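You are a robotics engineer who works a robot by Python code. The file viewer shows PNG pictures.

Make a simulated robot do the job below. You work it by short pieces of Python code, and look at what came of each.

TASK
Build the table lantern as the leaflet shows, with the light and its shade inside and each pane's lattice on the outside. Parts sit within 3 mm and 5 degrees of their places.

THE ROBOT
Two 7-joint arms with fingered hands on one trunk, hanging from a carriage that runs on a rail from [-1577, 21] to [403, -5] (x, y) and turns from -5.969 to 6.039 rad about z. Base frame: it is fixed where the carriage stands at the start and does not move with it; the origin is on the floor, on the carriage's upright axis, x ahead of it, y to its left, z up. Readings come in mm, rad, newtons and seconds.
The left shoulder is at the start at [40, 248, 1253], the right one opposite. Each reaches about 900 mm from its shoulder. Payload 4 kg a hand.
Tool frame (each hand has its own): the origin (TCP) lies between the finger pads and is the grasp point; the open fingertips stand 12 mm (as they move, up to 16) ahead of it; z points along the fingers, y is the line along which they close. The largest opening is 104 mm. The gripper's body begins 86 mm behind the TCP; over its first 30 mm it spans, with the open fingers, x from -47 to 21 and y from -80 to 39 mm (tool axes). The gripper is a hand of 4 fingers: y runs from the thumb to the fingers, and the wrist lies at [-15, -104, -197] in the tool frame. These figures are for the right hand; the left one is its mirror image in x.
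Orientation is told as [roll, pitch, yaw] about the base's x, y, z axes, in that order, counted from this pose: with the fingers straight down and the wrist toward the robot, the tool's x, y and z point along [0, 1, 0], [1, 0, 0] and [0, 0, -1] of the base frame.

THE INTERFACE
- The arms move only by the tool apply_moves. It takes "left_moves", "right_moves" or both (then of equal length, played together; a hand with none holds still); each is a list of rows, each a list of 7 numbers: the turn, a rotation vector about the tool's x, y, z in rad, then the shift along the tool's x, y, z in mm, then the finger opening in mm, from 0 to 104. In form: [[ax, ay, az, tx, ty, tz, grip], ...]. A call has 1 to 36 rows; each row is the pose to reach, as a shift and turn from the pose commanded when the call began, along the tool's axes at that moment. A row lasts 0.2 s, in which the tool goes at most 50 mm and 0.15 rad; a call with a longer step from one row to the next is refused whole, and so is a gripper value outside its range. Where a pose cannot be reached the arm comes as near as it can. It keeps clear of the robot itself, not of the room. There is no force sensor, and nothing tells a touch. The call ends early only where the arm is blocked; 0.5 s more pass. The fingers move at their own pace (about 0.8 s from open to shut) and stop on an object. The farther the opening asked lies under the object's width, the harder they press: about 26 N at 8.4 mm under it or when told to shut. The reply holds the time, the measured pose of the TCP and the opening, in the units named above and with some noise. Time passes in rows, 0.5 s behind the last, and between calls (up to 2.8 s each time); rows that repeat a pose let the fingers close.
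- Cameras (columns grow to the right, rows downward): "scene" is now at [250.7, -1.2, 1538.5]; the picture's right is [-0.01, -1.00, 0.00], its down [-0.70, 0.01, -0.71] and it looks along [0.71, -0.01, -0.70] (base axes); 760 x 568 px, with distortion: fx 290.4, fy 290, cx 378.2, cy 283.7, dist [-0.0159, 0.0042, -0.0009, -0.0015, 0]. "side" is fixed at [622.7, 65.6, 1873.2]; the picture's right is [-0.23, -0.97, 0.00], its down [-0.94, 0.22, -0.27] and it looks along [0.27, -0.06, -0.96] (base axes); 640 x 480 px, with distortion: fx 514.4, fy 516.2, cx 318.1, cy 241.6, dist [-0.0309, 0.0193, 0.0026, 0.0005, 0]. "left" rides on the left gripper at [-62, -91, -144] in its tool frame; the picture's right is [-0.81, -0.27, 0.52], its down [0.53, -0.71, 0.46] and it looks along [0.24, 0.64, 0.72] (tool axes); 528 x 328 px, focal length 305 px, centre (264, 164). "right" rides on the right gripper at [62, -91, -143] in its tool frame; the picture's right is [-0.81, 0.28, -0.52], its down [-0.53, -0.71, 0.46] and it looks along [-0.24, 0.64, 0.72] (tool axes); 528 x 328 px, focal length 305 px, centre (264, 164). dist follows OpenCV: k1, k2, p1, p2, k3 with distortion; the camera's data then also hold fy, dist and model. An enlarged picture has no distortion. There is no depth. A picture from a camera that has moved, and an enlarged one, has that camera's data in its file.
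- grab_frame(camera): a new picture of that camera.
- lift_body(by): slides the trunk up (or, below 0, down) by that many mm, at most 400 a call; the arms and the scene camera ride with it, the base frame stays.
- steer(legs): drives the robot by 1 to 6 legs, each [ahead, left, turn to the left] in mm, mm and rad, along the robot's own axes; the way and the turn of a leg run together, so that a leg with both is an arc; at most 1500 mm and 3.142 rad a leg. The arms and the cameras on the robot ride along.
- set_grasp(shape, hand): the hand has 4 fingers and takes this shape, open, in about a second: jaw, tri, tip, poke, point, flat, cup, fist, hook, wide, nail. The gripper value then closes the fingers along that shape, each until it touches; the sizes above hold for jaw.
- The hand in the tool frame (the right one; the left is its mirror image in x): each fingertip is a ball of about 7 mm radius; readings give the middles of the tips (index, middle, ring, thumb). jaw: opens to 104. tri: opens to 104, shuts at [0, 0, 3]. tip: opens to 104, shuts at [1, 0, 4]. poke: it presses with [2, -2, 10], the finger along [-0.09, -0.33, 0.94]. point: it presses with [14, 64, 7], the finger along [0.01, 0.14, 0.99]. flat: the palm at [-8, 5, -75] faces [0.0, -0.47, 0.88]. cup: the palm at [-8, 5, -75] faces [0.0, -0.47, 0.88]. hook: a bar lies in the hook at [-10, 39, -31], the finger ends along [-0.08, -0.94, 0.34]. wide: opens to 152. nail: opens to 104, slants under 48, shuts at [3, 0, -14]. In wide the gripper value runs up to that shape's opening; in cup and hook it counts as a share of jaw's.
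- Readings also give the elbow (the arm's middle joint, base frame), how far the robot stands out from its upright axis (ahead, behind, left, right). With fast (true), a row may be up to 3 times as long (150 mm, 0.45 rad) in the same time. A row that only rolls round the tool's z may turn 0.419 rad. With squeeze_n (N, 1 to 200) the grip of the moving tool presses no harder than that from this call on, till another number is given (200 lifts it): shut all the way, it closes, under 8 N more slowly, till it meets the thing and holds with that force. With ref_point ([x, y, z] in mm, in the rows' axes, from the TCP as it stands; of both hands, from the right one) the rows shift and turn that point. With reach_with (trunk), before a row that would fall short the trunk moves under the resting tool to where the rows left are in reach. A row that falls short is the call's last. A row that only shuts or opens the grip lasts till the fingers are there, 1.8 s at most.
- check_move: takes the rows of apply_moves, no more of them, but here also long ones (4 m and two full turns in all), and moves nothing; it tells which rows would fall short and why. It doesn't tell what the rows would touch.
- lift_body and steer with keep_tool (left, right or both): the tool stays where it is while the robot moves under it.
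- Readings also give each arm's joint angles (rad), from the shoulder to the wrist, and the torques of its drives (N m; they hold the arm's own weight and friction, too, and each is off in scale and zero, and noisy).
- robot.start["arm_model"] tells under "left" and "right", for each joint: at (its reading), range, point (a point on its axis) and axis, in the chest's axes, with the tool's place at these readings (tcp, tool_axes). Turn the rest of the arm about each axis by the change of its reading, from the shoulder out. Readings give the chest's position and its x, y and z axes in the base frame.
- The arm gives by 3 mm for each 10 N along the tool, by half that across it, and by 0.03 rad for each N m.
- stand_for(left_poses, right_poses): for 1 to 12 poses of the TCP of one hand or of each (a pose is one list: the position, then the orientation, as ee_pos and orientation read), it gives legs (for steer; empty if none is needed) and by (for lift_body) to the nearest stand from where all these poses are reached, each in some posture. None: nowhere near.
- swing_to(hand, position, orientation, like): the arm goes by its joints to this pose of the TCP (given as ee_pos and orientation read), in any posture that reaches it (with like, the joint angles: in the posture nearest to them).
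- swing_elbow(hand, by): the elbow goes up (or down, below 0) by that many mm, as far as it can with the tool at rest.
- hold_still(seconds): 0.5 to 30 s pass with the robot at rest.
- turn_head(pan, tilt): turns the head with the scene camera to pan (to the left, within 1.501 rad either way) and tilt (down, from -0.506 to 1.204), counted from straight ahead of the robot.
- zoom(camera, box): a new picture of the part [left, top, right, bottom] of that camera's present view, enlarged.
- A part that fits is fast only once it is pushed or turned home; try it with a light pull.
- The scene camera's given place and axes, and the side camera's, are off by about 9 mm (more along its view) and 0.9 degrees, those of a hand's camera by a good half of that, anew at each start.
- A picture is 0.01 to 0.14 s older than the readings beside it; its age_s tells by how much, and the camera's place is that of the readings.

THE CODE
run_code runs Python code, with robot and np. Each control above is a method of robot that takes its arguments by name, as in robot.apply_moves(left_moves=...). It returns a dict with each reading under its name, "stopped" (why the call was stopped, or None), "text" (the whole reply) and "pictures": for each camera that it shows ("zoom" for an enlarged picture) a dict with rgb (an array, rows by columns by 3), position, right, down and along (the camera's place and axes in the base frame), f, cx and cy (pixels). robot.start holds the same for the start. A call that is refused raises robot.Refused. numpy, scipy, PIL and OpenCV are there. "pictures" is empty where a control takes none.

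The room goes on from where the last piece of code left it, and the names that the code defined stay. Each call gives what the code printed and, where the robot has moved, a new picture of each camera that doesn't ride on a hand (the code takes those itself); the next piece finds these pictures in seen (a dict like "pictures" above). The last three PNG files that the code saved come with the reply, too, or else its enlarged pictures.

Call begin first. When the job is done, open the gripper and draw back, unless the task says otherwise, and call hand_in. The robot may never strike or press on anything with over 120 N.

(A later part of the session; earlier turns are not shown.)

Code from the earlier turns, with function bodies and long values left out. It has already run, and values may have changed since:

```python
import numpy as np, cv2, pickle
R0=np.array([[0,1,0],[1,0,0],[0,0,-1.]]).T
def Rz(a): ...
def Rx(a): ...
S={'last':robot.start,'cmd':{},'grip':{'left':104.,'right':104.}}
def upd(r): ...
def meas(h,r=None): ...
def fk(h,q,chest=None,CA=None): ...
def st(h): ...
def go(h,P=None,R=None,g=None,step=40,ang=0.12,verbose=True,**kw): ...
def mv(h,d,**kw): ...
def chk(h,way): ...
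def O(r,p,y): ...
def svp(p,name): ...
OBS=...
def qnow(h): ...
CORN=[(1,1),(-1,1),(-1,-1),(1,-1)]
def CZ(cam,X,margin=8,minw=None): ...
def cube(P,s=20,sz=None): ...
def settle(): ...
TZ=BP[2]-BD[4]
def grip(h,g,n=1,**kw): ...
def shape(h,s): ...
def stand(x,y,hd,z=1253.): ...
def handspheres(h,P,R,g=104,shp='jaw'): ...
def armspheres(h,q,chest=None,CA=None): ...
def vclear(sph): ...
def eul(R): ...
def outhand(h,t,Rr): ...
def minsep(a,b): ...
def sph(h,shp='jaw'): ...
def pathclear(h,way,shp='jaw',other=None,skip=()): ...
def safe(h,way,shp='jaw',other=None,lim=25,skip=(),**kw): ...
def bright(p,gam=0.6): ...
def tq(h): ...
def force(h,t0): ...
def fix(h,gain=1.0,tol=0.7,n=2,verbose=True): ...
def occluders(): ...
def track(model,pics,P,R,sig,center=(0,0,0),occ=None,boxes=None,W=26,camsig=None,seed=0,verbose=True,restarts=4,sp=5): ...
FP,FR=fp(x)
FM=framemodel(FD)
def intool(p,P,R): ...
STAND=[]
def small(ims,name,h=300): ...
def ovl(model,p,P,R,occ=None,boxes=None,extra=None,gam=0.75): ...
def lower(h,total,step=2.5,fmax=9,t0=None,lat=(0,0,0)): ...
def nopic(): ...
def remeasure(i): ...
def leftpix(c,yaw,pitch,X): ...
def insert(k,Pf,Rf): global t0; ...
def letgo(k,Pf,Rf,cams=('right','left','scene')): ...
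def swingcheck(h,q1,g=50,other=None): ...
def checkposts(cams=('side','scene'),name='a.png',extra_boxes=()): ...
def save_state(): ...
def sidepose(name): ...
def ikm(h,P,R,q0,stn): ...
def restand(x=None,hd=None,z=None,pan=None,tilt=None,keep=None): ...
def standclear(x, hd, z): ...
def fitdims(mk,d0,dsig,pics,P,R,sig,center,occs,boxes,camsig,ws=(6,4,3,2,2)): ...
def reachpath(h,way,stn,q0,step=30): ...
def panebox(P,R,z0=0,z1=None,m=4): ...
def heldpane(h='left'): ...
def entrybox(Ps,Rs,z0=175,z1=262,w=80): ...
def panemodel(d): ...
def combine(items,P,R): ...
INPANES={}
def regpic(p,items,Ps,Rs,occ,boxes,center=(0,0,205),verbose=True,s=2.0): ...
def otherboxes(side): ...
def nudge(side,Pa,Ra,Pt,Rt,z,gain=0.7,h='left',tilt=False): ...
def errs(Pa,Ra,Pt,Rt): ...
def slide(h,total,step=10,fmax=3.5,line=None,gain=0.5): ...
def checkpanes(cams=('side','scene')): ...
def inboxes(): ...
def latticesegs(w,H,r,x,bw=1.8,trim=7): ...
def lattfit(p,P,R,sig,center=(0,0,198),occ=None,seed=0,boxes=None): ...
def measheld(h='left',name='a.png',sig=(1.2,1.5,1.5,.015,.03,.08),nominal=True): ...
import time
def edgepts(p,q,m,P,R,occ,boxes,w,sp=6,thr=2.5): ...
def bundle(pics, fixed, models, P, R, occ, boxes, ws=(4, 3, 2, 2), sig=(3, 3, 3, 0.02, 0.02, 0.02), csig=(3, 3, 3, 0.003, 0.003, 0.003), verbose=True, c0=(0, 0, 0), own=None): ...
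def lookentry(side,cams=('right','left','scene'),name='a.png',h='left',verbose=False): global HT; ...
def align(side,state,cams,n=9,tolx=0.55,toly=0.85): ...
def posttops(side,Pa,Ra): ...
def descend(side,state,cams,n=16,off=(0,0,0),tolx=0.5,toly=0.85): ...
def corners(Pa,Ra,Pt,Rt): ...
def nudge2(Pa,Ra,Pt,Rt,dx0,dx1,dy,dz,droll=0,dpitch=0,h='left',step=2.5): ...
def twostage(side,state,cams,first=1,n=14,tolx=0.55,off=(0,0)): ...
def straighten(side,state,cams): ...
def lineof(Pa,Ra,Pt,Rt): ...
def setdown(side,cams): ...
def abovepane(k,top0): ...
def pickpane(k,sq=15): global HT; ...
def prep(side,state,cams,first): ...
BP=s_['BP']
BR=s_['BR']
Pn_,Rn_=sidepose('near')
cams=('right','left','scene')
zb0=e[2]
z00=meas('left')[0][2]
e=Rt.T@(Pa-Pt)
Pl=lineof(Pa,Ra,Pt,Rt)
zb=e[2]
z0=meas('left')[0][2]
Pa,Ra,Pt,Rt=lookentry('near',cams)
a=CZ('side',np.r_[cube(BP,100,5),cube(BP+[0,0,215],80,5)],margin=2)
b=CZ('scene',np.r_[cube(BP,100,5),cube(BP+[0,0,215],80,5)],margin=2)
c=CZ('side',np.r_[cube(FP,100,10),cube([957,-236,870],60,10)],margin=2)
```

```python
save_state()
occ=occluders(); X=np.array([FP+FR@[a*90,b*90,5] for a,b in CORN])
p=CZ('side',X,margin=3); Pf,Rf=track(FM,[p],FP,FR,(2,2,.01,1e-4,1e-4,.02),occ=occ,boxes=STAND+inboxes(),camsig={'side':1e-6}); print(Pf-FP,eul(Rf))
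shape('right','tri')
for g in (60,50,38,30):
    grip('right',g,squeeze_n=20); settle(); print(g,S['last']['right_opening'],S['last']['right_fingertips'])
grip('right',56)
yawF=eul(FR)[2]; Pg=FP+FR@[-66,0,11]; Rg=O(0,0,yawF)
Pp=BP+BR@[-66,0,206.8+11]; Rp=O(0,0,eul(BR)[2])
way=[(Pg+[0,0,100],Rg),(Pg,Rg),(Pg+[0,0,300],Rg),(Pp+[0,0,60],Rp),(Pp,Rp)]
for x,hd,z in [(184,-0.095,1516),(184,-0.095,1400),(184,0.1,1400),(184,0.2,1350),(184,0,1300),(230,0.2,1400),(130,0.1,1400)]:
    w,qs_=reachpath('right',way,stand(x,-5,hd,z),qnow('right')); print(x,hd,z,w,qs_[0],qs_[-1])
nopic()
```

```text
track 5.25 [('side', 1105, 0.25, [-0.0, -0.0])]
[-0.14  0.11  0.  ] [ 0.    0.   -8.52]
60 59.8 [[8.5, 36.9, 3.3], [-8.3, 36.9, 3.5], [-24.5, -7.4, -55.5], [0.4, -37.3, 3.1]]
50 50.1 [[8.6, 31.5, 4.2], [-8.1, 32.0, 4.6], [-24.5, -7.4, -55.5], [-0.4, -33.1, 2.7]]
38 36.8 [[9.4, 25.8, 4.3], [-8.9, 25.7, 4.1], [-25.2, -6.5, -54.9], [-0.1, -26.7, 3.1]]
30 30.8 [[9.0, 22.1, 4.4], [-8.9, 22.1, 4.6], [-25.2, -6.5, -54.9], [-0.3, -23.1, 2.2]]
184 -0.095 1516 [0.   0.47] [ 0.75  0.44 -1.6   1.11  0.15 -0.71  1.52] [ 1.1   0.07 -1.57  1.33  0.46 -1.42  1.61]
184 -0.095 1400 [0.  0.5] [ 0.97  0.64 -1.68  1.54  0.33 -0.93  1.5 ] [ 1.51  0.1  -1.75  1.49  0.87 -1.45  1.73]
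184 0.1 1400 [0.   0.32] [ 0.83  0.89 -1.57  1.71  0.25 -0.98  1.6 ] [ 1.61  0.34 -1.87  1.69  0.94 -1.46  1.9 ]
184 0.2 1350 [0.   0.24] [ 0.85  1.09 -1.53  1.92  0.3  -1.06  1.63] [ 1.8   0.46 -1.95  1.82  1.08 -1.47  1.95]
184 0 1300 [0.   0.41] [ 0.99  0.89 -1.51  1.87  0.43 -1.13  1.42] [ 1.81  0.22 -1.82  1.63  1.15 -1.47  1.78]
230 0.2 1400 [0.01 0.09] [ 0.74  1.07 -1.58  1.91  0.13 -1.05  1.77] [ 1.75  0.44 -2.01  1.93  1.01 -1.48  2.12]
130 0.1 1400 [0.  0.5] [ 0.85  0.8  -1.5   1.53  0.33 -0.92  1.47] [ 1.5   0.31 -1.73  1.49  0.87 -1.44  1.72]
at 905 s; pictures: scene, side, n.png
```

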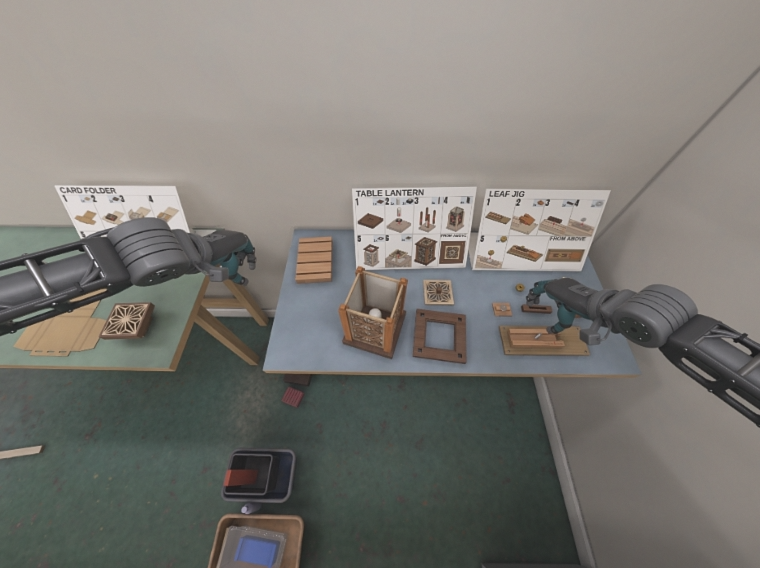

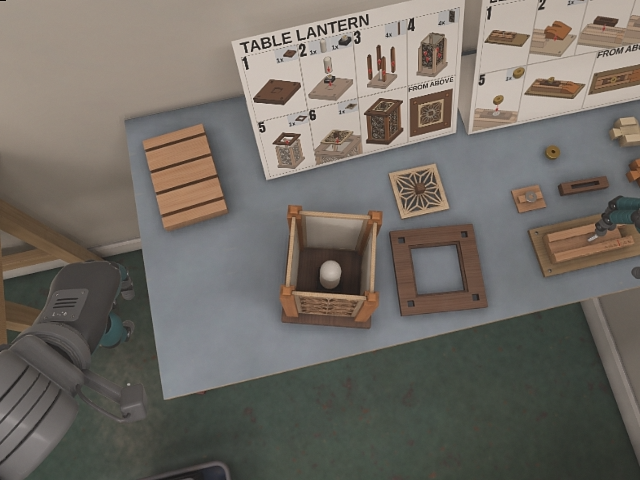

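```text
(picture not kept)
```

```python
FR2=FR@Rz(np.pi/2); BR2=BR@Rz(np.pi/2)   # frames with +x pointing from the gripped border to the centre
Pg=FP+FR2@[-66,0,11.3]; Rg=FR2@R0
Pp=BP+BR2@[-66,0,206.8+11.3]; Rp=BR2@R0
way=[(Pg+[0,0,100],Rg),(Pg,Rg),(Pg+[0,0,300],Rg),(Pp+[0,0,60],Rp),(Pp,Rp)]
for x,hd,z in [(184,-0.095,1516),(184,-0.095,1400),(184,0.1,1400),(230,0,1400),(250,0,1350),(250,0.1,1450),(300,0,1400),(250,0,1300)]:
    w,qs_=reachpath('right',way,stand(x,-5,hd,z),qnow('right')); print(x,hd,z,w,qs_[0],qs_[-1])
print({k:round(v) for k,v in vclear(handspheres('right',Pg,Rg,56,'tri')).items() if v<80})
print({k:round(v) for k,v in vclear(handspheres('right',Pp,Rp,56,'tri')).items() if v<80})
for l in standclear(250,0,1400)[::2]: print(l)
```

```text
184 -0.095 1516 [4.12 0.15] [ 0.9   0.19 -1.57  0.18  2.36 -0.89 -2.02] [ 1.29  0.32 -1.71  1.07  1.93 -0.73 -0.84]
184 -0.095 1400 [0.   0.43] [ 1.05  0.36 -1.54  0.46  2.23 -1.08 -1.77] [ 1.42  0.41 -1.59  1.25  1.84 -0.9  -0.65]
184 0.1 1400 [0.   0.63] [ 0.97  0.79 -1.52  0.92  2.24 -0.91 -1.64] [ 1.41  0.74 -1.59  1.51  1.76 -0.84 -0.51]
230 0 1400 [0.  0.7] [ 0.98  0.78 -1.55  1.06  2.16 -0.86 -1.57] [ 1.43  0.67 -1.63  1.6   1.71 -0.82 -0.43]
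250 0 1350 [0.   0.66] [ 1.04  0.93 -1.55  1.32  2.08 -0.85 -1.41] [ 1.52  0.73 -1.62  1.72  1.72 -0.87 -0.34]
250 0.1 1450 [0.   0.61] [ 0.84  0.88 -1.53  1.09  2.25 -0.75 -1.67] [ 1.32  0.84 -1.63  1.74  1.56 -0.73 -0.34]
300 0 1400 [0.   0.57] [ 0.92  0.97 -1.56  1.39  2.07 -0.73 -1.46] [ 1.44  0.8  -1.67  1.88  1.55 -0.78 -0.21]
250 0 1300 [0.   0.58] [ 1.13  1.   -1.57  1.43  2.06 -0.89 -1.32] [ 1.61  0.73 -1.6   1.73  1.79 -0.94 -0.32]
{'table': 1, 'frame': -16, 'jig': 37}
{'post3': 36, 'post2': 42, 'p_far': 46, 'p_right': 24, 'p_near': 46}
{'left': ('post1', 220), 'right': ('rwall', 183)}
{'left': ('post1', 225), 'right': ('rwall', 183)}
{'left': ('post1', 233), 'right': ('rwall', 183)}
{'left': ('post1', 250), 'right': ('rwall', 188)}
{'left': ('post1', 219), 'right': ('jig', 157)}
at 905 s; pictures: none, as the robot has not moved
```

```python
mv('right',[0,0,60],verbose=False); mv('left',[0,0,60],verbose=False)
restand(235,0,1400,0.0,1.0)
safe('right',[(Pg+[0,-20,200],Rg,56),(Pg+[0,0,50],Rg,56)],'tri',other=sph('left','tip'),lim=20); fix('right')
def framebox(P,R,m=88): return np.array([P+R@[a*m,b*m,z] for a,b in CORN for z in (0,14)])
p=CZ('right',framebox(FP,FR),margin=3); occ=occluders()
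Pf,Rf=track(FM,[p],FP,FR2,(2,2,2,.004,.004,.01),occ=occ,boxes=STAND+inboxes(),camsig={'right':1e-6},W=30); print(Pf-FP,eul(FR2.T@Rf))
svp(dict(rgb=ovl(FM,p,Pf,Rf,occ)),'a.png')
```

```text
stand [230.3, -2.4, -0.005] [232.8, -3.0, 1399.2]
left pos [ 782.6  311.2 1214.4] ori [ 0.1  0.3 -4.3] open 22.8 err [0. 0. 0.] [-0.  0. -0.] q [ 2.05  1.24 -2.09  2.    1.23 -0.97  0.81] elb [ 398.  541. 1444.]
right pos [ 785.5 -332.  1138.4] ori [-0.1  0.1 20.2] open 54.4 err [0. 0. 0.] [-0. -0. -0.] q [ 1.23  1.28 -1.35  1.89  1.25 -0.87  0.32] elb [ 388. -556. 1366.]
path {'table': 51, 'frame': 33, 'jig': 49} 0.0 every row is in reach
right pos [ 772.7 -286.7  923.7] ori [-0.2  0.2 81.6] open 54.4 err [ 0.72 -1.56 -1.16] [-0.2  -0.2   0.04] q [ 0.92  0.86 -1.33  1.22  1.95 -0.96 -1.41] elb [ 461. -478. 1265.]
right pos [ 770.4 -285.8  925.4] ori [-0.1  0.1 81.6] open 54.4 err [-1.58 -0.66  0.54] [-0.12 -0.04  0.04] q [ 0.92  0.86 -1.32  1.22  1.95 -0.96 -1.41] elb [ 460. -479. 1262.]
track 5.21 [('right', 332, 0.18, [-0.0, 0.0])]
[ 1.81 -2.39 -0.41] [-0.07 -0.   -0.07]
at 918 s; pictures: scene, side, a.png
```

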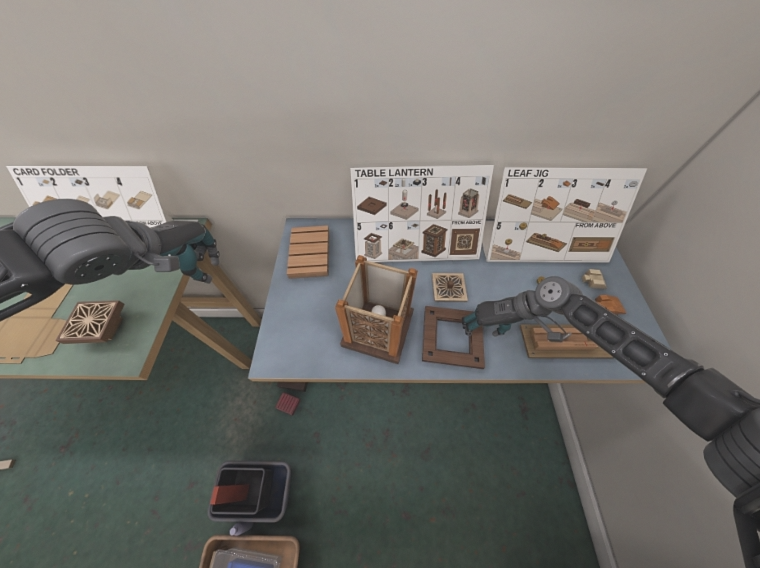

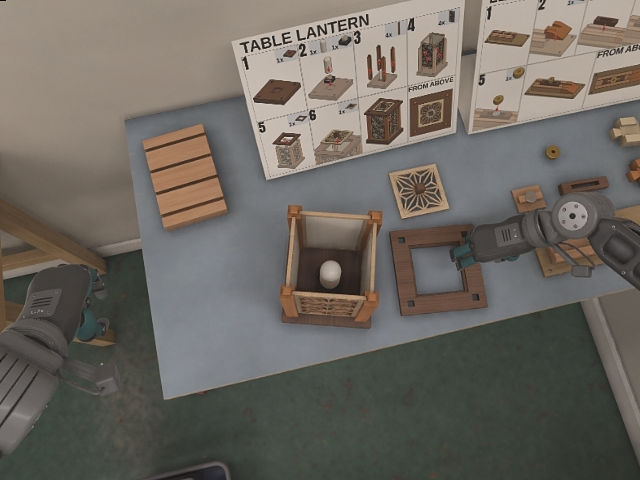

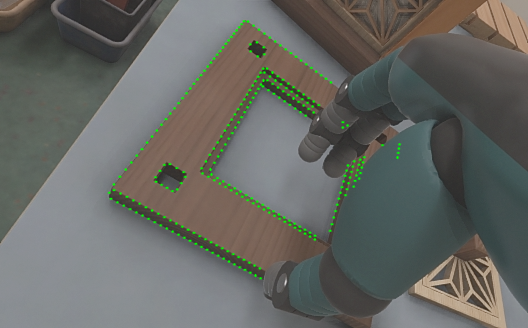

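```python
Pg=Pf+Rf@[-65,0,0]; Pg[2]=TZ+11.3
go('right',Pg+[0,0,28],Rg,step=12,verbose=False); fix('right',verbose=False)
go('right',Pg+[0,0,5],Rg,step=6,verbose=False); fix('right')
done,t0=lower('right',10,step=1.25,fmax=3); st('right'); print(S['last']['right_fingertips'])
p=CZ('right',framebox(FP,FR),margin=3); occ=occluders()
Pf2,Rf2=track(FM,[p],Pf,Rf,(1.5,1.5,1.5,.004,.004,.01),occ=occ,boxes=STAND+inboxes(),camsig={'right':1e-6},W=30); t,Rr=intool(p,Pf2,Rf2); print('frame in tool',t,eul(R0@Rr))
svp(dict(rgb=ovl(FM,p,Pf2,Rf2,occ)),'a.png')
```

```text
right pos [ 774.9 -287.8  880.8] ori [ 0.  -0.4 81.1] open 54.4 err [ 1.04 -1.27  0.94] [ 0.4  -0.06 -0.42] q [ 0.86  0.78 -1.32  1.07  1.99 -0.94 -1.52] elb [ 465. -457. 1242.]
    (1.2, np.float64(1.1), [0.2, -0.6, 0.8])
    (2.5, np.float64(1.3), [-0.1, -0.2, 0.7])
    (3.8, np.float64(2.8), [-0.3, -0.1, 0.7])
    (5.0, np.float64(5.3), [-0.2, -0.4, 0.9])
    (6.2, np.float64(6.6), [0.1, -0.1, -0.0])
    (7.5, np.float64(7.5), [-0.0, -0.4, 0.9])
    (8.8, np.float64(8.7), [0.0, -0.3, 0.7])
    (10.0, np.float64(9.7), [-0.3, -0.2, 2.1])
right pos [ 773.7 -286.   871.1] ori [-0.1 -0.4 81.1] open 54.4 err [-0.16  0.53  1.24] [ 0.39 -0.12 -0.42] q [ 0.85  0.76 -1.31  1.04  1.99 -0.93 -1.54] elb [ 466. -453. 1239.]
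[[9.0, 34.5, 4.1], [-8.2, 34.4, 3.6], [-25.2, -6.5, -54.9], [-0.5, -35.8, 2.1]]
track 5.31 [('right', 291, 0.15, [-0.0, -0.0])]
frame in tool [ 0.57 62.99  8.36] [0.01 0.38 0.33]
at 928 s; pictures: scene, side, a.png
```

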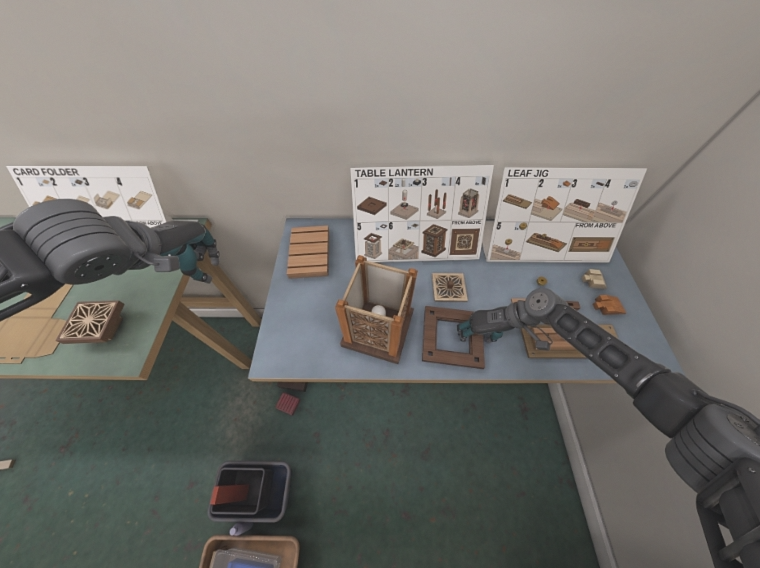

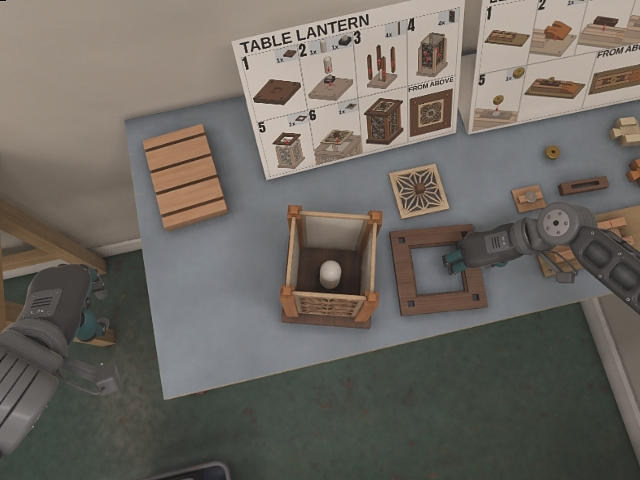

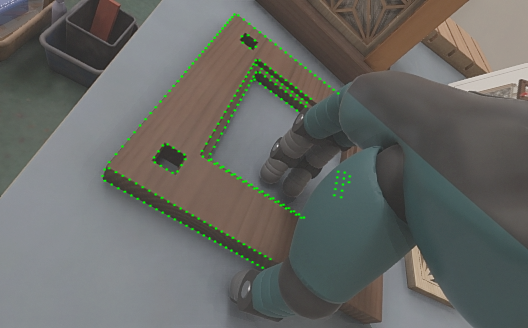

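```python
mv('right',np.array([0,0,0.9])+FR2@[-1.5,0,0],verbose=False); t0=tq('right')
grip('right',0,squeeze_n=25); upd(robot.hold_still(seconds=1)); print(S['last']['right_opening'],S['last']['right_fingertips'],force('right',t0))
FT=(np.array([0.5,64,9.]),R0.T)
def measframe(sig=(1.5,1.5,1.5,.02,.04,.03),name='a.png',W=50):
    global FT
    P,R=outhand('right',*FT); p=CZ('right',framebox(P,R,92),margin=6); occ=occluders()
    Pf,Rf=track(FM,[p],P,R,sig,(-66,0,6),occ=occ,camsig={'right':1e-6},W=W,verbose=False); FT=intool(p,Pf,Rf)
    print('frame in tool: border',FT[0]+FT[1]@[-66,0,0],'rot',eul(R0@FT[1]),'world',Pf,eul(Rf),'open',S['last']['right_opening'])
    if name: svp(dict(rgb=ovl(FM,p,Pf,Rf,occ)),name)
    return Pf,Rf
measframe(name='b.png')
mv('right',[0,0,10],step=3.4,verbose=False); print(force('right',t0),S['last']['right_fingertips'])
measframe()
```

```text
33.3 [[8.1, 26.5, 4.1], [-8.7, 25.6, 3.4], [-25.2, -6.7, -59.6], [0.2, -20.7, 2.5]] [ 0.28 -2.99  0.06]
frame in tool: border [ 1.51 -0.03  8.55] rot [0.14 0.08 0.19] world [ 784.48 -222.19  862.86] [ 0.02 -0.02 81.45] open 33.3
[ 0.7  -0.44 -4.82] [[8.1, 25.3, 4.2], [-9.2, 26.1, 4.1], [-25.5, -5.2, -65.0], [0.7, -21.0, 3.5]]
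frame in tool: border [1.93 0.35 9.74] rot [ 0.06  3.06 -0.22] world [ 782.84 -220.84  867.74] [ 0.    2.83 80.89] open 31.3
at 932 s; pictures: scene, side, b.png, a.png
```

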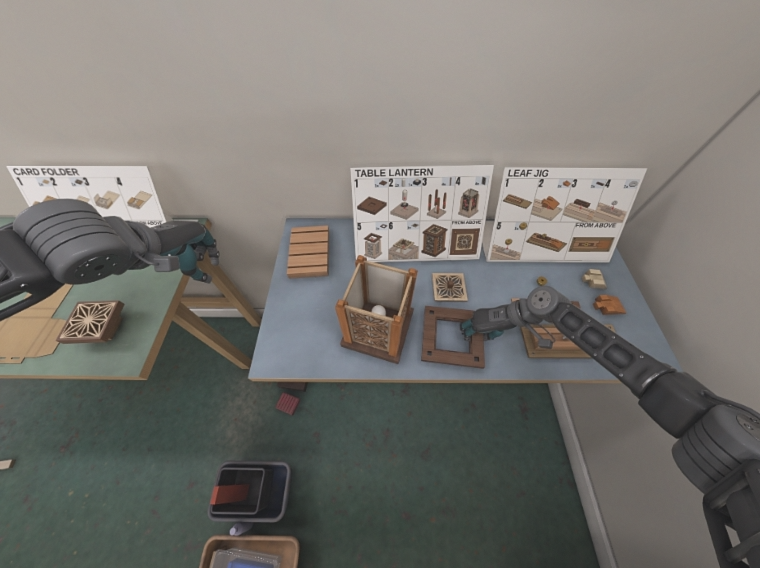

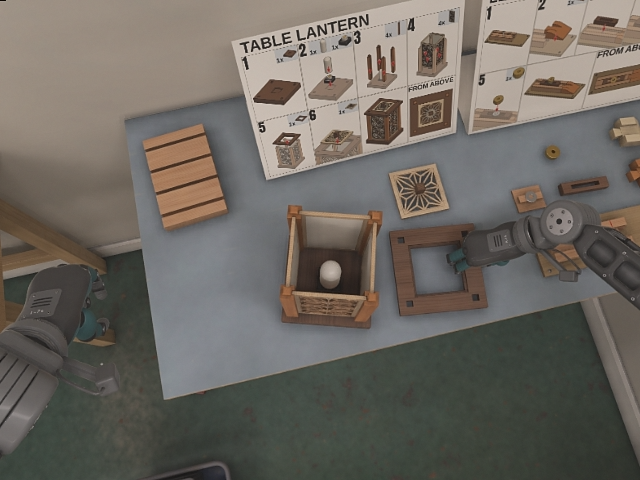

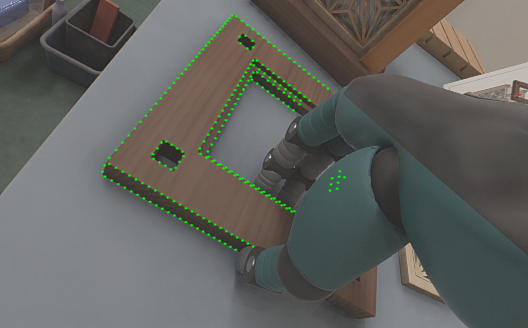

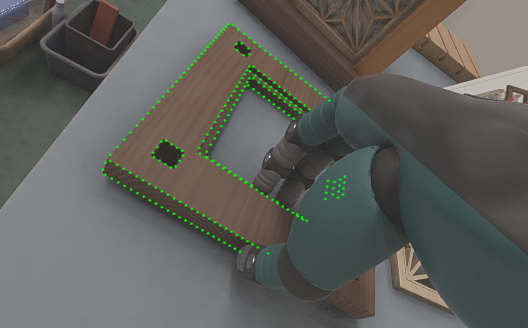

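```python
for i in range(3):
    mv('right',[0,0,5],step=2.5,verbose=False); print(force('right',t0),S['last']['right_fingertips'])
    Pf,Rf=measframe(); print('  far edge above table',(Pf+Rf@[84.8,0,0])[2]-TZ)
    if eul(R0@FT[1])[1]>9: break
```

```text
[ 0.86  0.25 -2.12] [[9.3, 21.6, 3.3], [-8.9, 24.7, 4.6], [-24.5, -3.7, -64.3], [0.2, -18.5, 1.8]]
frame in tool: border [ 1.71  1.69 13.28] rot [ 0.19  4.62 -0.17] world [ 784.57 -218.34  869.16] [-0.09  3.81 80.92] open 28.7
  far edge above table -0.03192707206665091
[ 1.23  0.02 -3.88] [[8.2, 23.0, 4.2], [-8.9, 24.7, 4.6], [-24.5, -3.7, -64.3], [-0.1, -17.5, 2.6]]
frame in tool: border [ 1.77  2.18 13.37] rot [ 0.2   6.16 -0.18] world [ 782.36 -218.25  870.56] [-0.01  5.59 80.96] open 28.9
  far edge above table -1.2630654557243588
[ 0.5  -0.49 -3.37] [[8.2, 23.0, 4.2], [-8.9, 26.5, 4.2], [-24.5, -3.7, -64.3], [0.5, -16.7, 1.5]]
frame in tool: border [ 1.65  3.   13.83] rot [0.15 8.26 0.44] world [ 783.69 -217.95  874.43] [ 0.04  8.07 81.67] open 28.4
  far edge above table -1.039621010079827
at 935 s; pictures: scene, side, a.png
```

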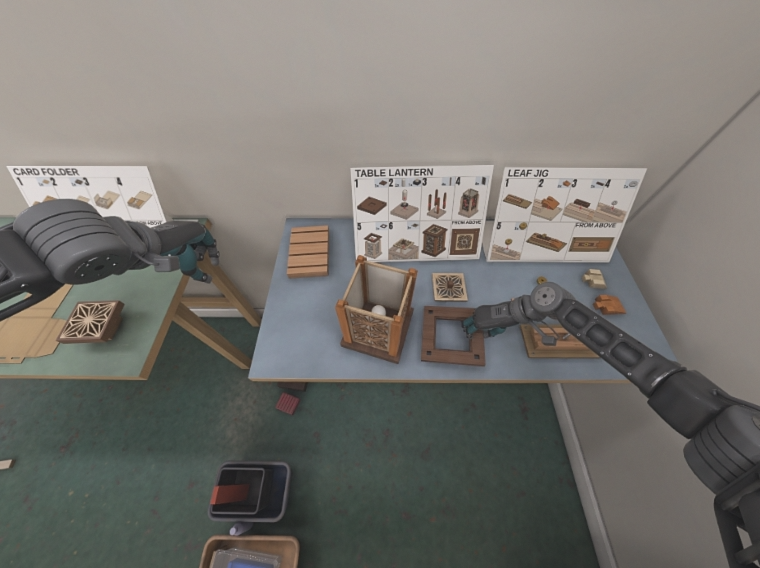

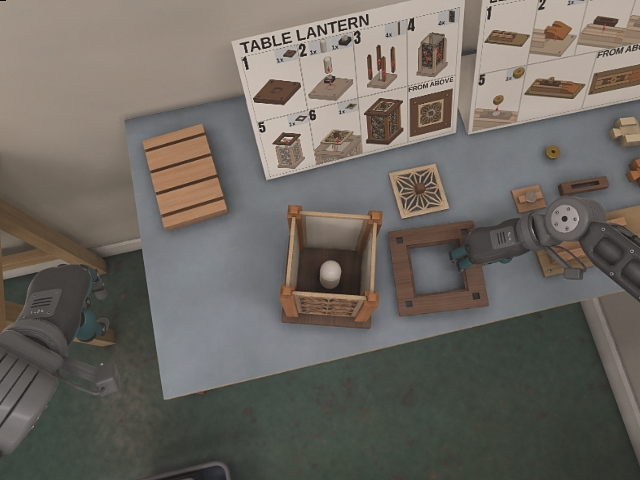

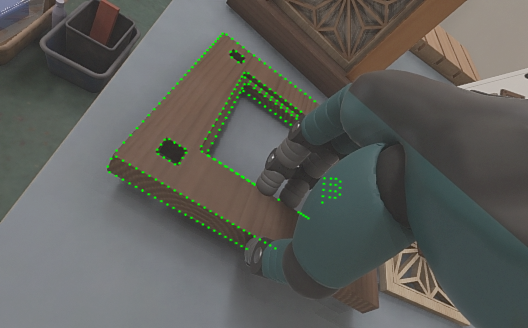

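```python
mv('right',[0,0,-13],step=2.5,verbose=False); Pf,Rf=measframe(sig=(1.5,1.5,1.5,.02,.06,.03),name=None)
hb=(Pf+Rf@[-66,0,0])[2]-TZ; print('border above table',hb)
done,t1=lower('right',hb+2,step=1.5,fmax=3); Pf,Rf=measframe(sig=(1.5,1.5,1.5,.02,.06,.03))
```

```text
frame in tool: border [ 1.91  2.17 13.65] rot [0.07 4.06 0.63] world [ 781.85 -217.5   867.28] [ 0.03  3.04 81.7 ] open 29.2
border above table 7.223872375323708
    (1.5, np.float64(1.1), [-0.6, -0.9, 0.8])
    (3.0, np.float64(2.1), [-0.9, -1.2, 1.2])
    (4.5, np.float64(4.6), [-0.7, -1.5, 0.7])
    (6.0, np.float64(7.1), [-1.4, -1.3, 1.1])
    (7.5, np.float64(7.5), [-0.7, -1.2, 1.2])
    (9.0, np.float64(8.0), [-2.2, -1.5, 4.1])
frame in tool: border [ 1.86  1.92 14.19] rot [0.   1.07 0.68] world [ 783.82 -218.62  863.74] [-0.11 -0.12 81.89] open 28.2
at 940 s; pictures: scene, side, a.png
```

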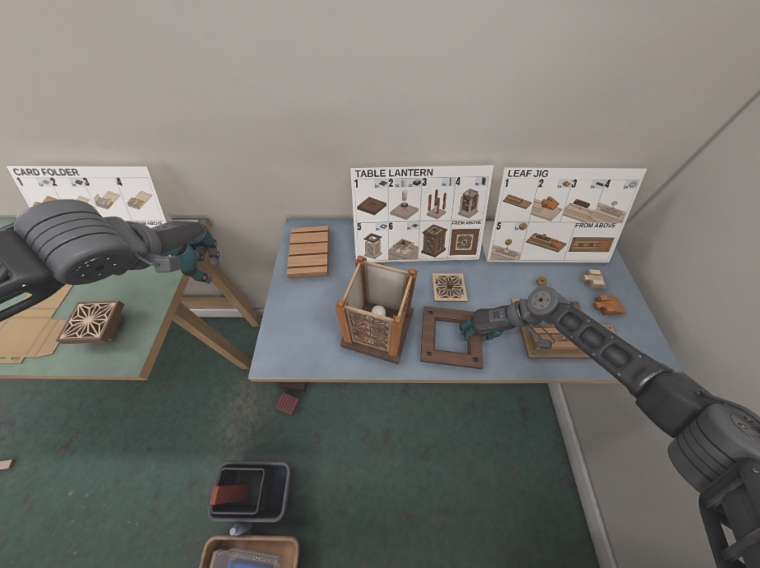

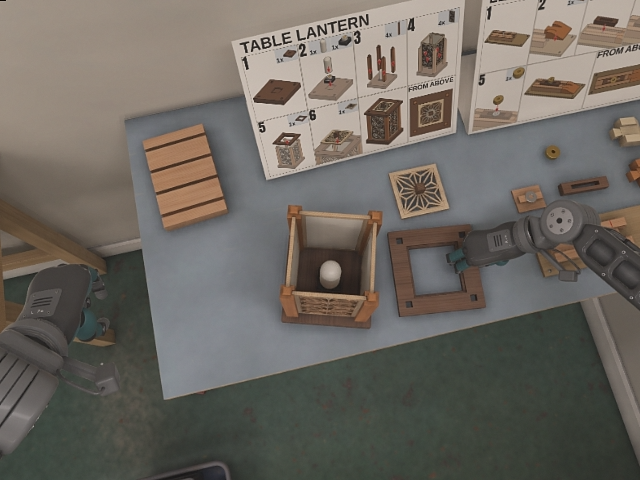

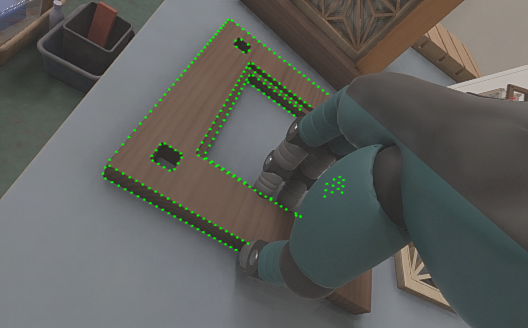

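```python
mv('right',[0,0,0.8],verbose=False); grip('right',45); grip('right',56); mv('right',[0,0,30],step=8,verbose=False); go('right',S['cmd']['right'][0]+[0,-40,200],step=30)
occ=occluders(); p=CZ('side',framebox(FP,FR,92),margin=3)
Pf,Rf=track(FM,[p],FP+[1,2,0],FR,(3,3,.01,1e-4,1e-4,.02),occ=occ,boxes=STAND+inboxes(),camsig={'side':1e-6}); print(Pf-FP,eul(Rf))
FP=np.array([Pf[0],Pf[1],TZ]); FR=Rz(np.radians(eul(Rf)[2])); OBS['frame']=(FP+[0,0,6.7],FR,np.array([85,85,6.7]))
def pair(C_,yaw):
    R=Rz(np.radians(yaw)); return {'left':(C_+R@[-66,0,9],R@R0),'right':(C_+R@[66,0,9],R@Rz(np.pi)@R0)}
Ct=BP+[0,0,206.8]; y0=eul(FR)[2]
def pairway(yend):
    return [pair(FP,y0),pair(FP+[0,0,140],y0),pair(FP+[0,0,280],y0),pair((FP+Ct)/2*[1,1,0]+[0,0,1145],(y0+yend)/2),pair(Ct+[0,0,45],yend),pair(Ct,yend)]
seeds={'left':[np.array([1.2,0.3,-1.7,1.3,0.4,-1.0,1.5])],'right':[np.array([1.1,0.56,-1.63,1.24,1.83,-1.61,-2.31])]}
t_=time.time(); res=[]
for x in (200,270,340,400):
  for hd in (-0.5,-0.25,0,0.25):
    for z in (1300,1400,1500):
        o={}
        for h in ('left','right'):
            q,e,m=ikm(h,*pair(FP,y0)[h],seeds[h][0],stand(x,-5,hd,z)); o[h]=(round(e,2),round(m,2),q)
        if max(o['left'][0],o['right'][0])<0.05: res.append((min(o['left'][1],o['right'][1]),x,hd,z,o['left'][1],o['right'][1],o['left'][2],o['right'][2]))
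for r in sorted(res,key=lambda r:-r[0])[:12]: print(r)
print(time.time()-t_); nopic()
```

```text
right pos [ 773.7 -329.9 1106.6] ori [-0.1 -0.3 81. ] open 54.1 err [ 0.06 -1.88  2.04] [ 0.27 -0.1  -0.59] q [ 1.13  1.09 -1.24  1.47  1.99 -1.21 -1.21] elb [ 435. -529. 1335.]
track 5.15 [('side', 1063, 0.25, [-0.0, -0.0])]
[-0.25  4.28  0.  ] [ 0.   -0.   -8.19]
(np.float64(0.38), 400, -0.25, 1300, np.float64(0.38), np.float64(0.42), array([ 1.2 , -0.02, -1.94,  1.77,  0.55, -1.62,  2.08]), array([ 1.41,  0.2 , -2.02,  1.02,  2.1 , -1.59, -2.52]))
(np.float64(0.31), 400, -0.25, 1400, np.float64(0.45), np.float64(0.31), array([ 0.63,  0.05, -1.64,  1.52, -0.01, -1.54,  1.72]), array([ 1.13,  0.04, -1.9 ,  0.61,  1.9 , -1.6 , -2.69]))
(np.float64(0.29), 340, 0, 1300, np.float64(0.29), np.float64(0.4), array([ 0.82, -0.11, -1.6 ,  1.52,  0.18, -1.54,  1.49]), array([ 1.36,  0.47, -1.91,  1.04,  2.04, -1.61, -2.5 ]))
(np.float64(0.28), 400, 0, 1300, np.float64(0.28), np.float64(0.47), array([ 0.7 , -0.12, -1.61,  1.63,  0.06, -1.65,  1.51]), array([ 1.35,  0.64, -1.88,  1.37,  1.97, -1.54, -2.35]))
(np.float64(0.27), 400, 0, 1400, np.float64(0.27), np.float64(0.5), array([ 0.54, -0.13, -1.62,  1.37, -0.1 , -1.42,  1.52]), array([ 1.09,  0.51, -1.75,  1.09,  1.81, -1.51, -2.47]))
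(np.float64(0.25), 340, 0, 1400, np.float64(0.25), np.float64(0.32), array([ 0.62, -0.15, -1.57,  1.26, -0.02, -1.32,  1.46]), array([ 1.13,  0.28, -1.83,  0.64,  1.93, -1.58, -2.69]))
(np.float64(0.21), 340, -0.25, 1300, np.float64(0.46), np.float64(0.21), array([ 1.19,  0.06, -1.87,  1.69,  0.52, -1.53,  1.94]), array([ 1.29, -0.11, -2.  ,  0.37,  2.07, -1.78, -2.79]))
(np.float64(0.17), 400, 0, 1500, np.float64(0.17), np.float64(0.26), array([ 0.42, -0.23, -1.62,  0.98, -0.24, -1.14,  1.59]), array([ 0.85,  0.22, -1.5 ,  0.51,  1.57, -1.51, -2.74]))
(np.float64(0.13), 400, 0.25, 1300, np.float64(0.13), np.float64(0.5), array([ 0.48, -0.27, -1.56,  1.5 , -0.12, -1.54,  1.22]), array([ 1.18,  1.06, -1.69,  1.64,  1.88, -1.51, -2.24]))
(np.float64(0.12), 400, 0.25, 1400, np.float64(0.12), np.float64(0.58), array([ 0.36, -0.28, -1.57,  1.24, -0.25, -1.29,  1.26]), array([ 0.95,  0.91, -1.6 ,  1.38,  1.78, -1.42, -2.36]))
(np.float64(0.09), 340, 0.25, 1300, np.float64(0.09), np.float64(0.5), array([ 0.67, -0.31, -1.57,  1.36,  0.06, -1.44,  1.26]), array([ 1.36,  0.91, -1.9 ,  1.38,  2.02, -1.51, -2.39]))
(np.float64(0.08), 400, -0.5, 1300, np.float64(0.35), np.float64(0.08), array([ 1.31,  0.15, -2.02,  1.91,  0.65, -1.65,  2.33]), array([ 1.25, -0.32, -1.94,  0.35,  1.93, -1.8 , -2.81]))
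19.1866238117218
at 946 s; pictures: scene, side, n.png
```

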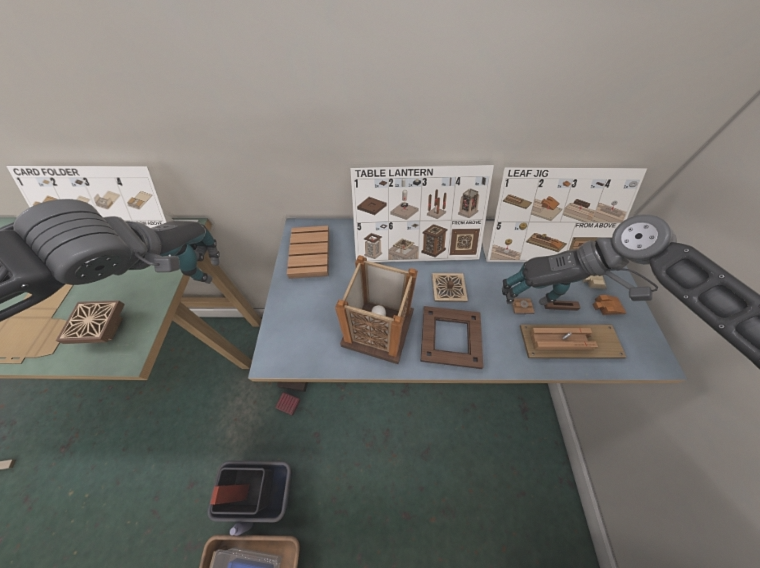

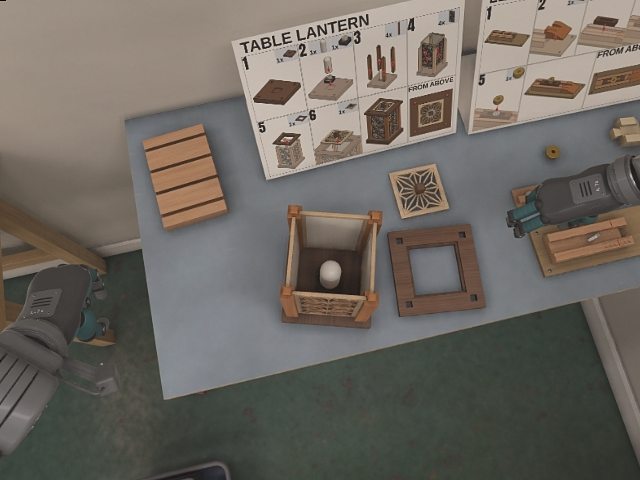

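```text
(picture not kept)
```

```python
def pairpath(ways,stns,seed,verbose=True):
    qs_={h:seed[h].copy() for h in seed}; out=[]
    for w,stn in zip(ways,stns):
        sp={}; row=[]
        for h in ('left','right'):
            q,e,m=ikm(h,*w[h],qs_[h],stn); qs_[h]=q
            hs=handspheres(h,*w[h],50,'tip'); ar=armspheres(h,q,*stn); sp[h]=hs+ar
            c=vclear(sp[h]); c={k:round(v) for k,v in c.items() if v<45 and k not in('table','frame')}
            row.append((h[0],round(e,2),round(m,2),c,np.round(fk(h,q,*stn)[2][3]).tolist()))
        out.append((row,minsep(sp['left'],sp['right'])))
        if verbose: print('  ',out[-1])
    return out
seed={'left':np.array([1.2,-0.02,-1.94,1.77,0.55,-1.62,2.08]),'right':np.array([1.41,0.2,-2.02,1.02,2.1,-1.59,-2.52])}
Cm=(FP+Ct)/2*[1,1,0]+[0,0,1145]; Cu=Ct+[0,0,48]
for x,hd,z in [(400,-0.15,1320),(380,-0.15,1300)]:
    print(x,hd,z)
    ways=[pair(FP,y0),pair(FP+[0,0,280],y0),pair(Cm,-30),pair(Cu,-50),pair(Cu,-80),pair(Cu,-108),pair(Ct,-108)]
    stns=[stand(x,-5,hd,z)]+[stand(x,-5,hd,z+280)]*6
    pairpath(ways,stns,seed)
```

```text
400 -0.15 1320
   ([('l', np.float64(0.0), np.float64(0.36), {'post2': -3, 'post1': -4, 'p_right': 15, 'p_left': 19, 'p_near': 5}, [730.0, 151.0, 1132.0]), ('r', np.float64(0.0), np.float64(0.5), {'lid': 3}, [695.0, -383.0, 1253.0])], 25)
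   ([('l', np.float64(0.0), np.float64(0.36), {}, [730.0, 151.0, 1412.0]), ('r', np.float64(0.0), np.float64(0.5), {}, [695.0, -383.0, 1533.0])], 25)
   ([('l', np.float64(0.0), np.float64(0.42), {'post2': 36}, [756.0, 312.0, 1451.0]), ('r', np.float64(0.0), np.float64(0.61), {}, [693.0, -369.0, 1504.0])], 25)
   ([('l', np.float64(0.0), np.float64(0.29), {'post1': 35}, [708.0, 448.0, 1516.0]), ('r', np.float64(0.0), np.float64(0.64), {'post3': 35}, [692.0, -349.0, 1484.0])], 25)
   ([('l', np.float64(0.0), np.float64(0.48), {'post1': 36}, [711.0, 453.0, 1539.0]), ('r', np.float64(0.0), np.float64(0.79), {'post3': 36}, [656.0, -427.0, 1488.0])], 25)
   ([('l', np.float64(0.0), np.float64(0.5), {}, [743.0, 415.0, 1547.0]), ('r', np.float64(0.0), np.float64(0.64), {}, [640.0, -459.0, 1505.0])], 25)
   ([('l', np.float64(0.0), np.float64(0.5), {'post0': 34, 'p_left': 21}, [746.0, 400.0, 1520.0]), ('r', np.float64(0.0), np.float64(0.62), {'post3': 34, 'p_right': 21}, [638.0, -446.0, 1478.0])], 25)
380 -0.15 1300
   ([('l', np.float64(0.0), np.float64(0.36), {'post2': -3, 'post1': 0, 'p_right': 16, 'p_left': 23, 'p_near': 6}, [728.0, 150.0, 1141.0]), ('r', np.float64(0.0), np.float64(0.46), {'lid': 3}, [682.0, -371.0, 1244.0])], 25)
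   ([('l', np.float64(0.0), np.float64(0.36), {}, [728.0, 150.0, 1421.0]), ('r', np.float64(0.0), np.float64(0.46), {}, [682.0, -371.0, 1524.0])], 25)
   ([('l', np.float64(0.0), np.float64(0.41), {'post2': 36}, [748.0, 312.0, 1457.0]), ('r', np.float64(0.0), np.float64(0.56), {}, [681.0, -357.0, 1496.0])], 25)
   ([('l', np.float64(0.0), np.float64(0.29), {'post1': 35}, [691.0, 450.0, 1512.0]), ('r', np.float64(0.0), np.float64(0.61), {'post3': 35}, [680.0, -339.0, 1477.0])], 25)
   ([('l', np.float64(0.0), np.float64(0.5), {'post1': 36}, [694.0, 453.0, 1532.0]), ('r', np.float64(0.0), np.float64(0.79), {'post3': 36}, [645.0, -422.0, 1481.0])], 25)
   ([('l', np.float64(0.0), np.float64(0.5), {}, [727.0, 412.0, 1539.0]), ('r', np.float64(0.0), np.float64(0.63), {}, [628.0, -455.0, 1502.0])], 25)
   ([('l', np.float64(0.0), np.float64(0.5), {'post0': 34, 'p_left': 21}, [731.0, 398.0, 1512.0]), ('r', np.float64(0.0), np.float64(0.62), {'post3': 34, 'p_right': 21}, [628.0, -443.0, 1474.0])], 25)
at 946 s; pictures: none, as the robot has not moved
```

```python
OBS['lid']=(np.array([957,-236,867.]),np.eye(3),np.array([54,54,4.])); OBS['knob']=(np.array([957,-236,880.]),np.eye(3),np.array([11,11,16.]))
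seedS={'left':np.array([1.2,0.3,-1.7,1.3,0.9,-0.9,0.7]),'right':np.array([1.1,0.6,-1.6,1.2,2.0,-1.2,-2.0])}
res=[]; t_=time.time()
for Cx,Cy in [(765,-245)]:
  for yaw in (-55,-45,-35):
    w=pair(np.array([Cx,Cy,TZ]),yaw)
    for x in (230,280,330):
      for hd in (-0.35,-0.15,0.05):
        for z in (1280,1380):
            stn=stand(x,-5,hd,z); o={}
            for h in ('left','right'):
                q,e,m=ikm(h,*w[h],seedS[h],stn); c=vclear(handspheres(h,*w[h],50,'tip')+armspheres(h,q,*stn)); c={k:v for k,v in c.items() if k not in('table','frame')}; k=min(c,key=c.get)
                o[h]=(e,round(m,2),k,round(c[k]),q)
            if max(o['left'][0],o['right'][0])<0.05: res.append((min(o['left'][1],o['right'][1],0.45)*100+min(o['left'][3],60),yaw,x,hd,z,o['left'][1:4],o['right'][1:4],o['left'][4],o['right'][4]))
for r in sorted(res,key=lambda r:-r[0])[:14]: print(r)
print(time.time()-t_)
```

```text
(np.float64(78.0), -35, 230, 0.05, 1280, (np.float64(0.32), 'post2', 46), (np.float64(0.36), 'lid', 46), array([ 1.04, -0.08, -1.57,  1.31,  0.55, -1.04,  0.91]), array([ 1.37,  0.41, -2.04,  0.51,  2.39, -1.65, -2.49]))
(np.float64(76.0), -35, 280, 0.05, 1380, (np.float64(0.3), 'post2', 46), (np.float64(0.5), 'lid', 46), array([ 0.78, -0.1 , -1.57,  1.22,  0.28, -0.95,  0.94]), array([ 1.15,  0.47, -1.81,  0.61,  2.16, -1.51, -2.48]))
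(np.float64(74.0), -35, 330, 0.05, 1380, (np.float64(0.34), 'post2', 40), (np.float64(0.57), 'lid', 46), array([ 0.69, -0.06, -1.57,  1.37,  0.17, -1.05,  0.99]), array([ 1.08,  0.7 , -1.64,  1.02,  1.98, -1.43, -2.3 ]))
(np.float64(73.0), -35, 280, 0.05, 1280, (np.float64(0.35), 'post2', 38), (np.float64(0.5), 'lid', 46), array([ 0.97, -0.05, -1.57,  1.47,  0.44, -1.14,  0.99]), array([ 1.41,  0.67, -1.95,  1.  ,  2.26, -1.51, -2.31]))
(np.float64(68.0), -35, 330, 0.05, 1280, (np.float64(0.37), 'post2', 31), (np.float64(0.52), 'lid', 46), array([ 0.89, -0.03, -1.57,  1.6 ,  0.34, -1.25,  1.04]), array([ 1.31,  0.85, -1.75,  1.3 ,  2.08, -1.48, -2.16]))
(65.0, -35, 330, -0.15, 1380, (np.float64(0.5), 'post2', 20), (np.float64(0.5), 'lid', 46), array([ 0.94,  0.1 , -1.8 ,  1.52,  0.28, -1.08,  1.38]), array([ 1.18,  0.29, -1.87,  0.62,  2.14, -1.51, -2.46]))
(np.float64(60.0), -45, 230, 0.05, 1280, (np.float64(0.36), 'post2', 24), (np.float64(0.46), 'jig', 40), array([ 1.06, -0.04, -1.57,  1.3 ,  0.68, -0.92,  0.69]), array([ 1.38,  0.54, -1.96,  0.69,  2.37, -1.55, -2.31]))
(np.float64(60.0), -45, 280, 0.05, 1280, (np.float64(0.41), 'post2', 19), (np.float64(0.51), 'jig', 40), array([ 1.  ,  0.  , -1.57,  1.48,  0.56, -1.02,  0.79]), array([ 1.26,  0.78, -1.66,  1.09,  2.1 , -1.5 , -2.12]))
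(np.float64(60.0), -35, 280, -0.15, 1280, (np.float64(0.56), 'post2', 24), (np.float64(0.36), 'lid', 46), array([ 1.08,  0.16, -1.65,  1.64,  0.47, -1.18,  1.22]), array([ 1.38,  0.21, -2.07,  0.52,  2.38, -1.65, -2.48]))
(np.float64(59.0), -45, 280, 0.05, 1380, (np.float64(0.35), 'post2', 24), (np.float64(0.54), 'jig', 40), array([ 0.81, -0.05, -1.57,  1.23,  0.42, -0.84,  0.72]), array([ 1.07,  0.59, -1.59,  0.75,  2.04, -1.46, -2.3 ]))
(np.float64(59.0), -45, 330, 0.05, 1380, (np.float64(0.39), 'post2', 20), (np.float64(0.65), 'jig', 40), array([ 0.73, -0.01, -1.57,  1.38,  0.3 , -0.94,  0.79]), array([ 1.04,  0.79, -1.61,  1.1 ,  2.02, -1.35, -2.18]))
(59.0, -35, 330, -0.15, 1280, (np.float64(0.55), 'post2', 14), (np.float64(0.5), 'lid', 46), array([ 1.06,  0.15, -1.69,  1.75,  0.41, -1.27,  1.32]), array([ 1.42,  0.47, -1.97,  1.01,  2.24, -1.51, -2.29]))
(np.float64(55.0), -45, 330, 0.05, 1280, (np.float64(0.43), 'post2', 12), (np.float64(0.6), 'jig', 40), array([ 0.93,  0.03, -1.57,  1.62,  0.45, -1.12,  0.86]), array([ 1.28,  0.94, -1.72,  1.36,  2.1 , -1.4 , -2.04]))
(51.0, -45, 280, -0.15, 1280, (np.float64(0.63), 'post2', 6), (np.float64(0.46), 'jig', 40), array([ 1.1 ,  0.22, -1.65,  1.65,  0.55, -1.04,  1.03]), array([ 1.38,  0.35, -1.95,  0.7 ,  2.32, -1.55, -2.29]))
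12.768905639648438
at 946 s; pictures: none, as the robot has not moved
```

```python
def pair(C_,yaw,tl=0,tr=0,s=0,hz=9):
    R=Rz(np.radians(yaw)); out={}
    for h,Rb,t in (('left',R,tl),('right',R@Rz(np.pi),tr)):
        Rh=Rb@Rx(np.radians(t))@R0; ball=C_+Rb@[-66,s,hz-3.5]; out[h]=(ball-Rh@[0,0,3.5],Rh)
    return out
res=[]; t_=time.time(); cache={}
for x in (220,260,300,340):
  for hd in (-0.2,-0.05,0.1):
    for z in (1260,1340,1420):
        stn=stand(x,-5,hd,z); o={}
        for h,ts in (('left',(0,-15)),('right',(0,-15,-30))):
            best=None
            for t in ts:
                w=pair(FP,y0,t,t)[h]; q,e,m=ikm(h,*w,seedS[h],stn)
                if e>0.05: continue
                c=vclear(handspheres(h,*w,50,'tip')+armspheres(h,q,*stn)); c={k:v for k,v in c.items() if k not in('table','frame','lid')}; k=min(c,key=c.get)
                sc=min(m,0.45)*100+min(c[k],70)-abs(t)*0.2
                if best is None or sc>best[0]: best=(round(sc),t,round(m,2),k,round(c[k]),q)
            o[h]=best
        if o['left'] and o['right']: res.append((min(o['left'][0],o['right'][0]),x,hd,z,o['left'][1:],o['right'][1:]))
for r in sorted(res,key=lambda r:-r[0])[:12]: print(r)
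print(time.time()-t_)
```

```text
(83, 340, 0.1, 1340, (0, np.float64(0.2), 'post2', 63, array([ 0.67, -0.2 , -1.57,  1.36,  0.04, -1.42,  1.38])), (0, np.float64(0.49), 'knob', 40, array([ 1.31,  0.58, -1.95,  1.08,  2.05, -1.51, -2.51])))
(78, 300, 0.1, 1260, (-15, np.float64(0.35), 'post2', 46, array([ 0.93, -0.05, -1.57,  1.57,  0.32, -1.27,  1.54])), (0, np.float64(0.4), 'knob', 40, array([ 1.51,  0.54, -2.09,  1.03,  2.22, -1.61, -2.55])))
(78, 340, -0.05, 1340, (-15, np.float64(0.48), 'post2', 40, array([ 0.72,  0.08, -1.57,  1.6 ,  0.08, -1.25,  1.65])), (0, np.float64(0.38), 'knob', 40, array([ 1.32,  0.3 , -2.01,  0.82,  2.11, -1.58, -2.62])))
(77, 340, 0.1, 1420, (0, np.float64(0.15), 'post2', 74, array([ 0.55, -0.25, -1.57,  1.11, -0.08, -1.21,  1.39])), (0, np.float64(0.37), 'knob', 40, array([ 1.05,  0.44, -1.7 ,  0.76,  1.84, -1.54, -2.63])))
(76, 300, 0.1, 1340, (0, np.float64(0.17), 'post2', 71, array([ 0.76, -0.23, -1.57,  1.25,  0.13, -1.33,  1.36])), (0, np.float64(0.36), 'knob', 40, array([ 1.3 ,  0.44, -1.97,  0.79,  2.1 , -1.59, -2.64])))
(74, 340, -0.05, 1260, (-15, np.float64(0.49), 'post2', 32, array([ 0.89,  0.09, -1.57,  1.77,  0.24, -1.41,  1.68])), (0, np.float64(0.41), 'knob', 40, array([ 1.52,  0.39, -2.09,  1.05,  2.22, -1.6 , -2.53])))
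(74, 340, 0.1, 1260, (-15, np.float64(0.36), 'post2', 41, array([ 0.85, -0.04, -1.57,  1.67,  0.23, -1.35,  1.56])), (0, np.float64(0.47), 'knob', 40, array([ 1.54,  0.66, -2.08,  1.27,  2.17, -1.54, -2.44])))
(70, 260, 0.1, 1260, (0, np.float64(0.17), 'post2', 68, array([ 1.  , -0.23, -1.57,  1.31,  0.37, -1.39,  1.36])), (0, np.float64(0.3), 'knob', 40, array([ 1.45,  0.38, -2.08,  0.7 ,  2.24, -1.71, -2.68])))
(70, 300, -0.05, 1260, (-15, np.float64(0.49), 'post2', 37, array([ 0.96,  0.09, -1.57,  1.68,  0.32, -1.32,  1.66])), (0, np.float64(0.3), 'knob', 40, array([ 1.46,  0.24, -2.09,  0.73,  2.23, -1.7 , -2.66])))
(65, 340, -0.2, 1260, (-15, np.float64(0.54), 'post2', 23, array([ 0.93,  0.23, -1.58,  1.87,  0.25, -1.46,  1.81])), (0, np.float64(0.31), 'knob', 40, array([ 1.46,  0.1 , -2.09,  0.75,  2.22, -1.7 , -2.64])))
(43, 340, -0.2, 1340, (0, np.float64(0.45), 'post2', 26, array([ 0.87,  0.05, -1.67,  1.57,  0.22, -1.53,  1.7 ])), (-15, np.float64(0.05), 'knob', 41, array([ 1.18,  0.08, -1.73,  0.44,  1.97, -1.7 , -2.95])))
(41, 300, -0.05, 1340, (0, np.float64(0.32), 'post2', 56, array([ 0.81, -0.08, -1.57,  1.37,  0.17, -1.4 ,  1.48])), (-15, np.float64(0.03), 'knob', 41, array([ 1.18,  0.19, -1.68,  0.39,  1.98, -1.72, -2.98])))
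23.50776243209839
at 946 s; pictures: none, as the robot has not moved
```

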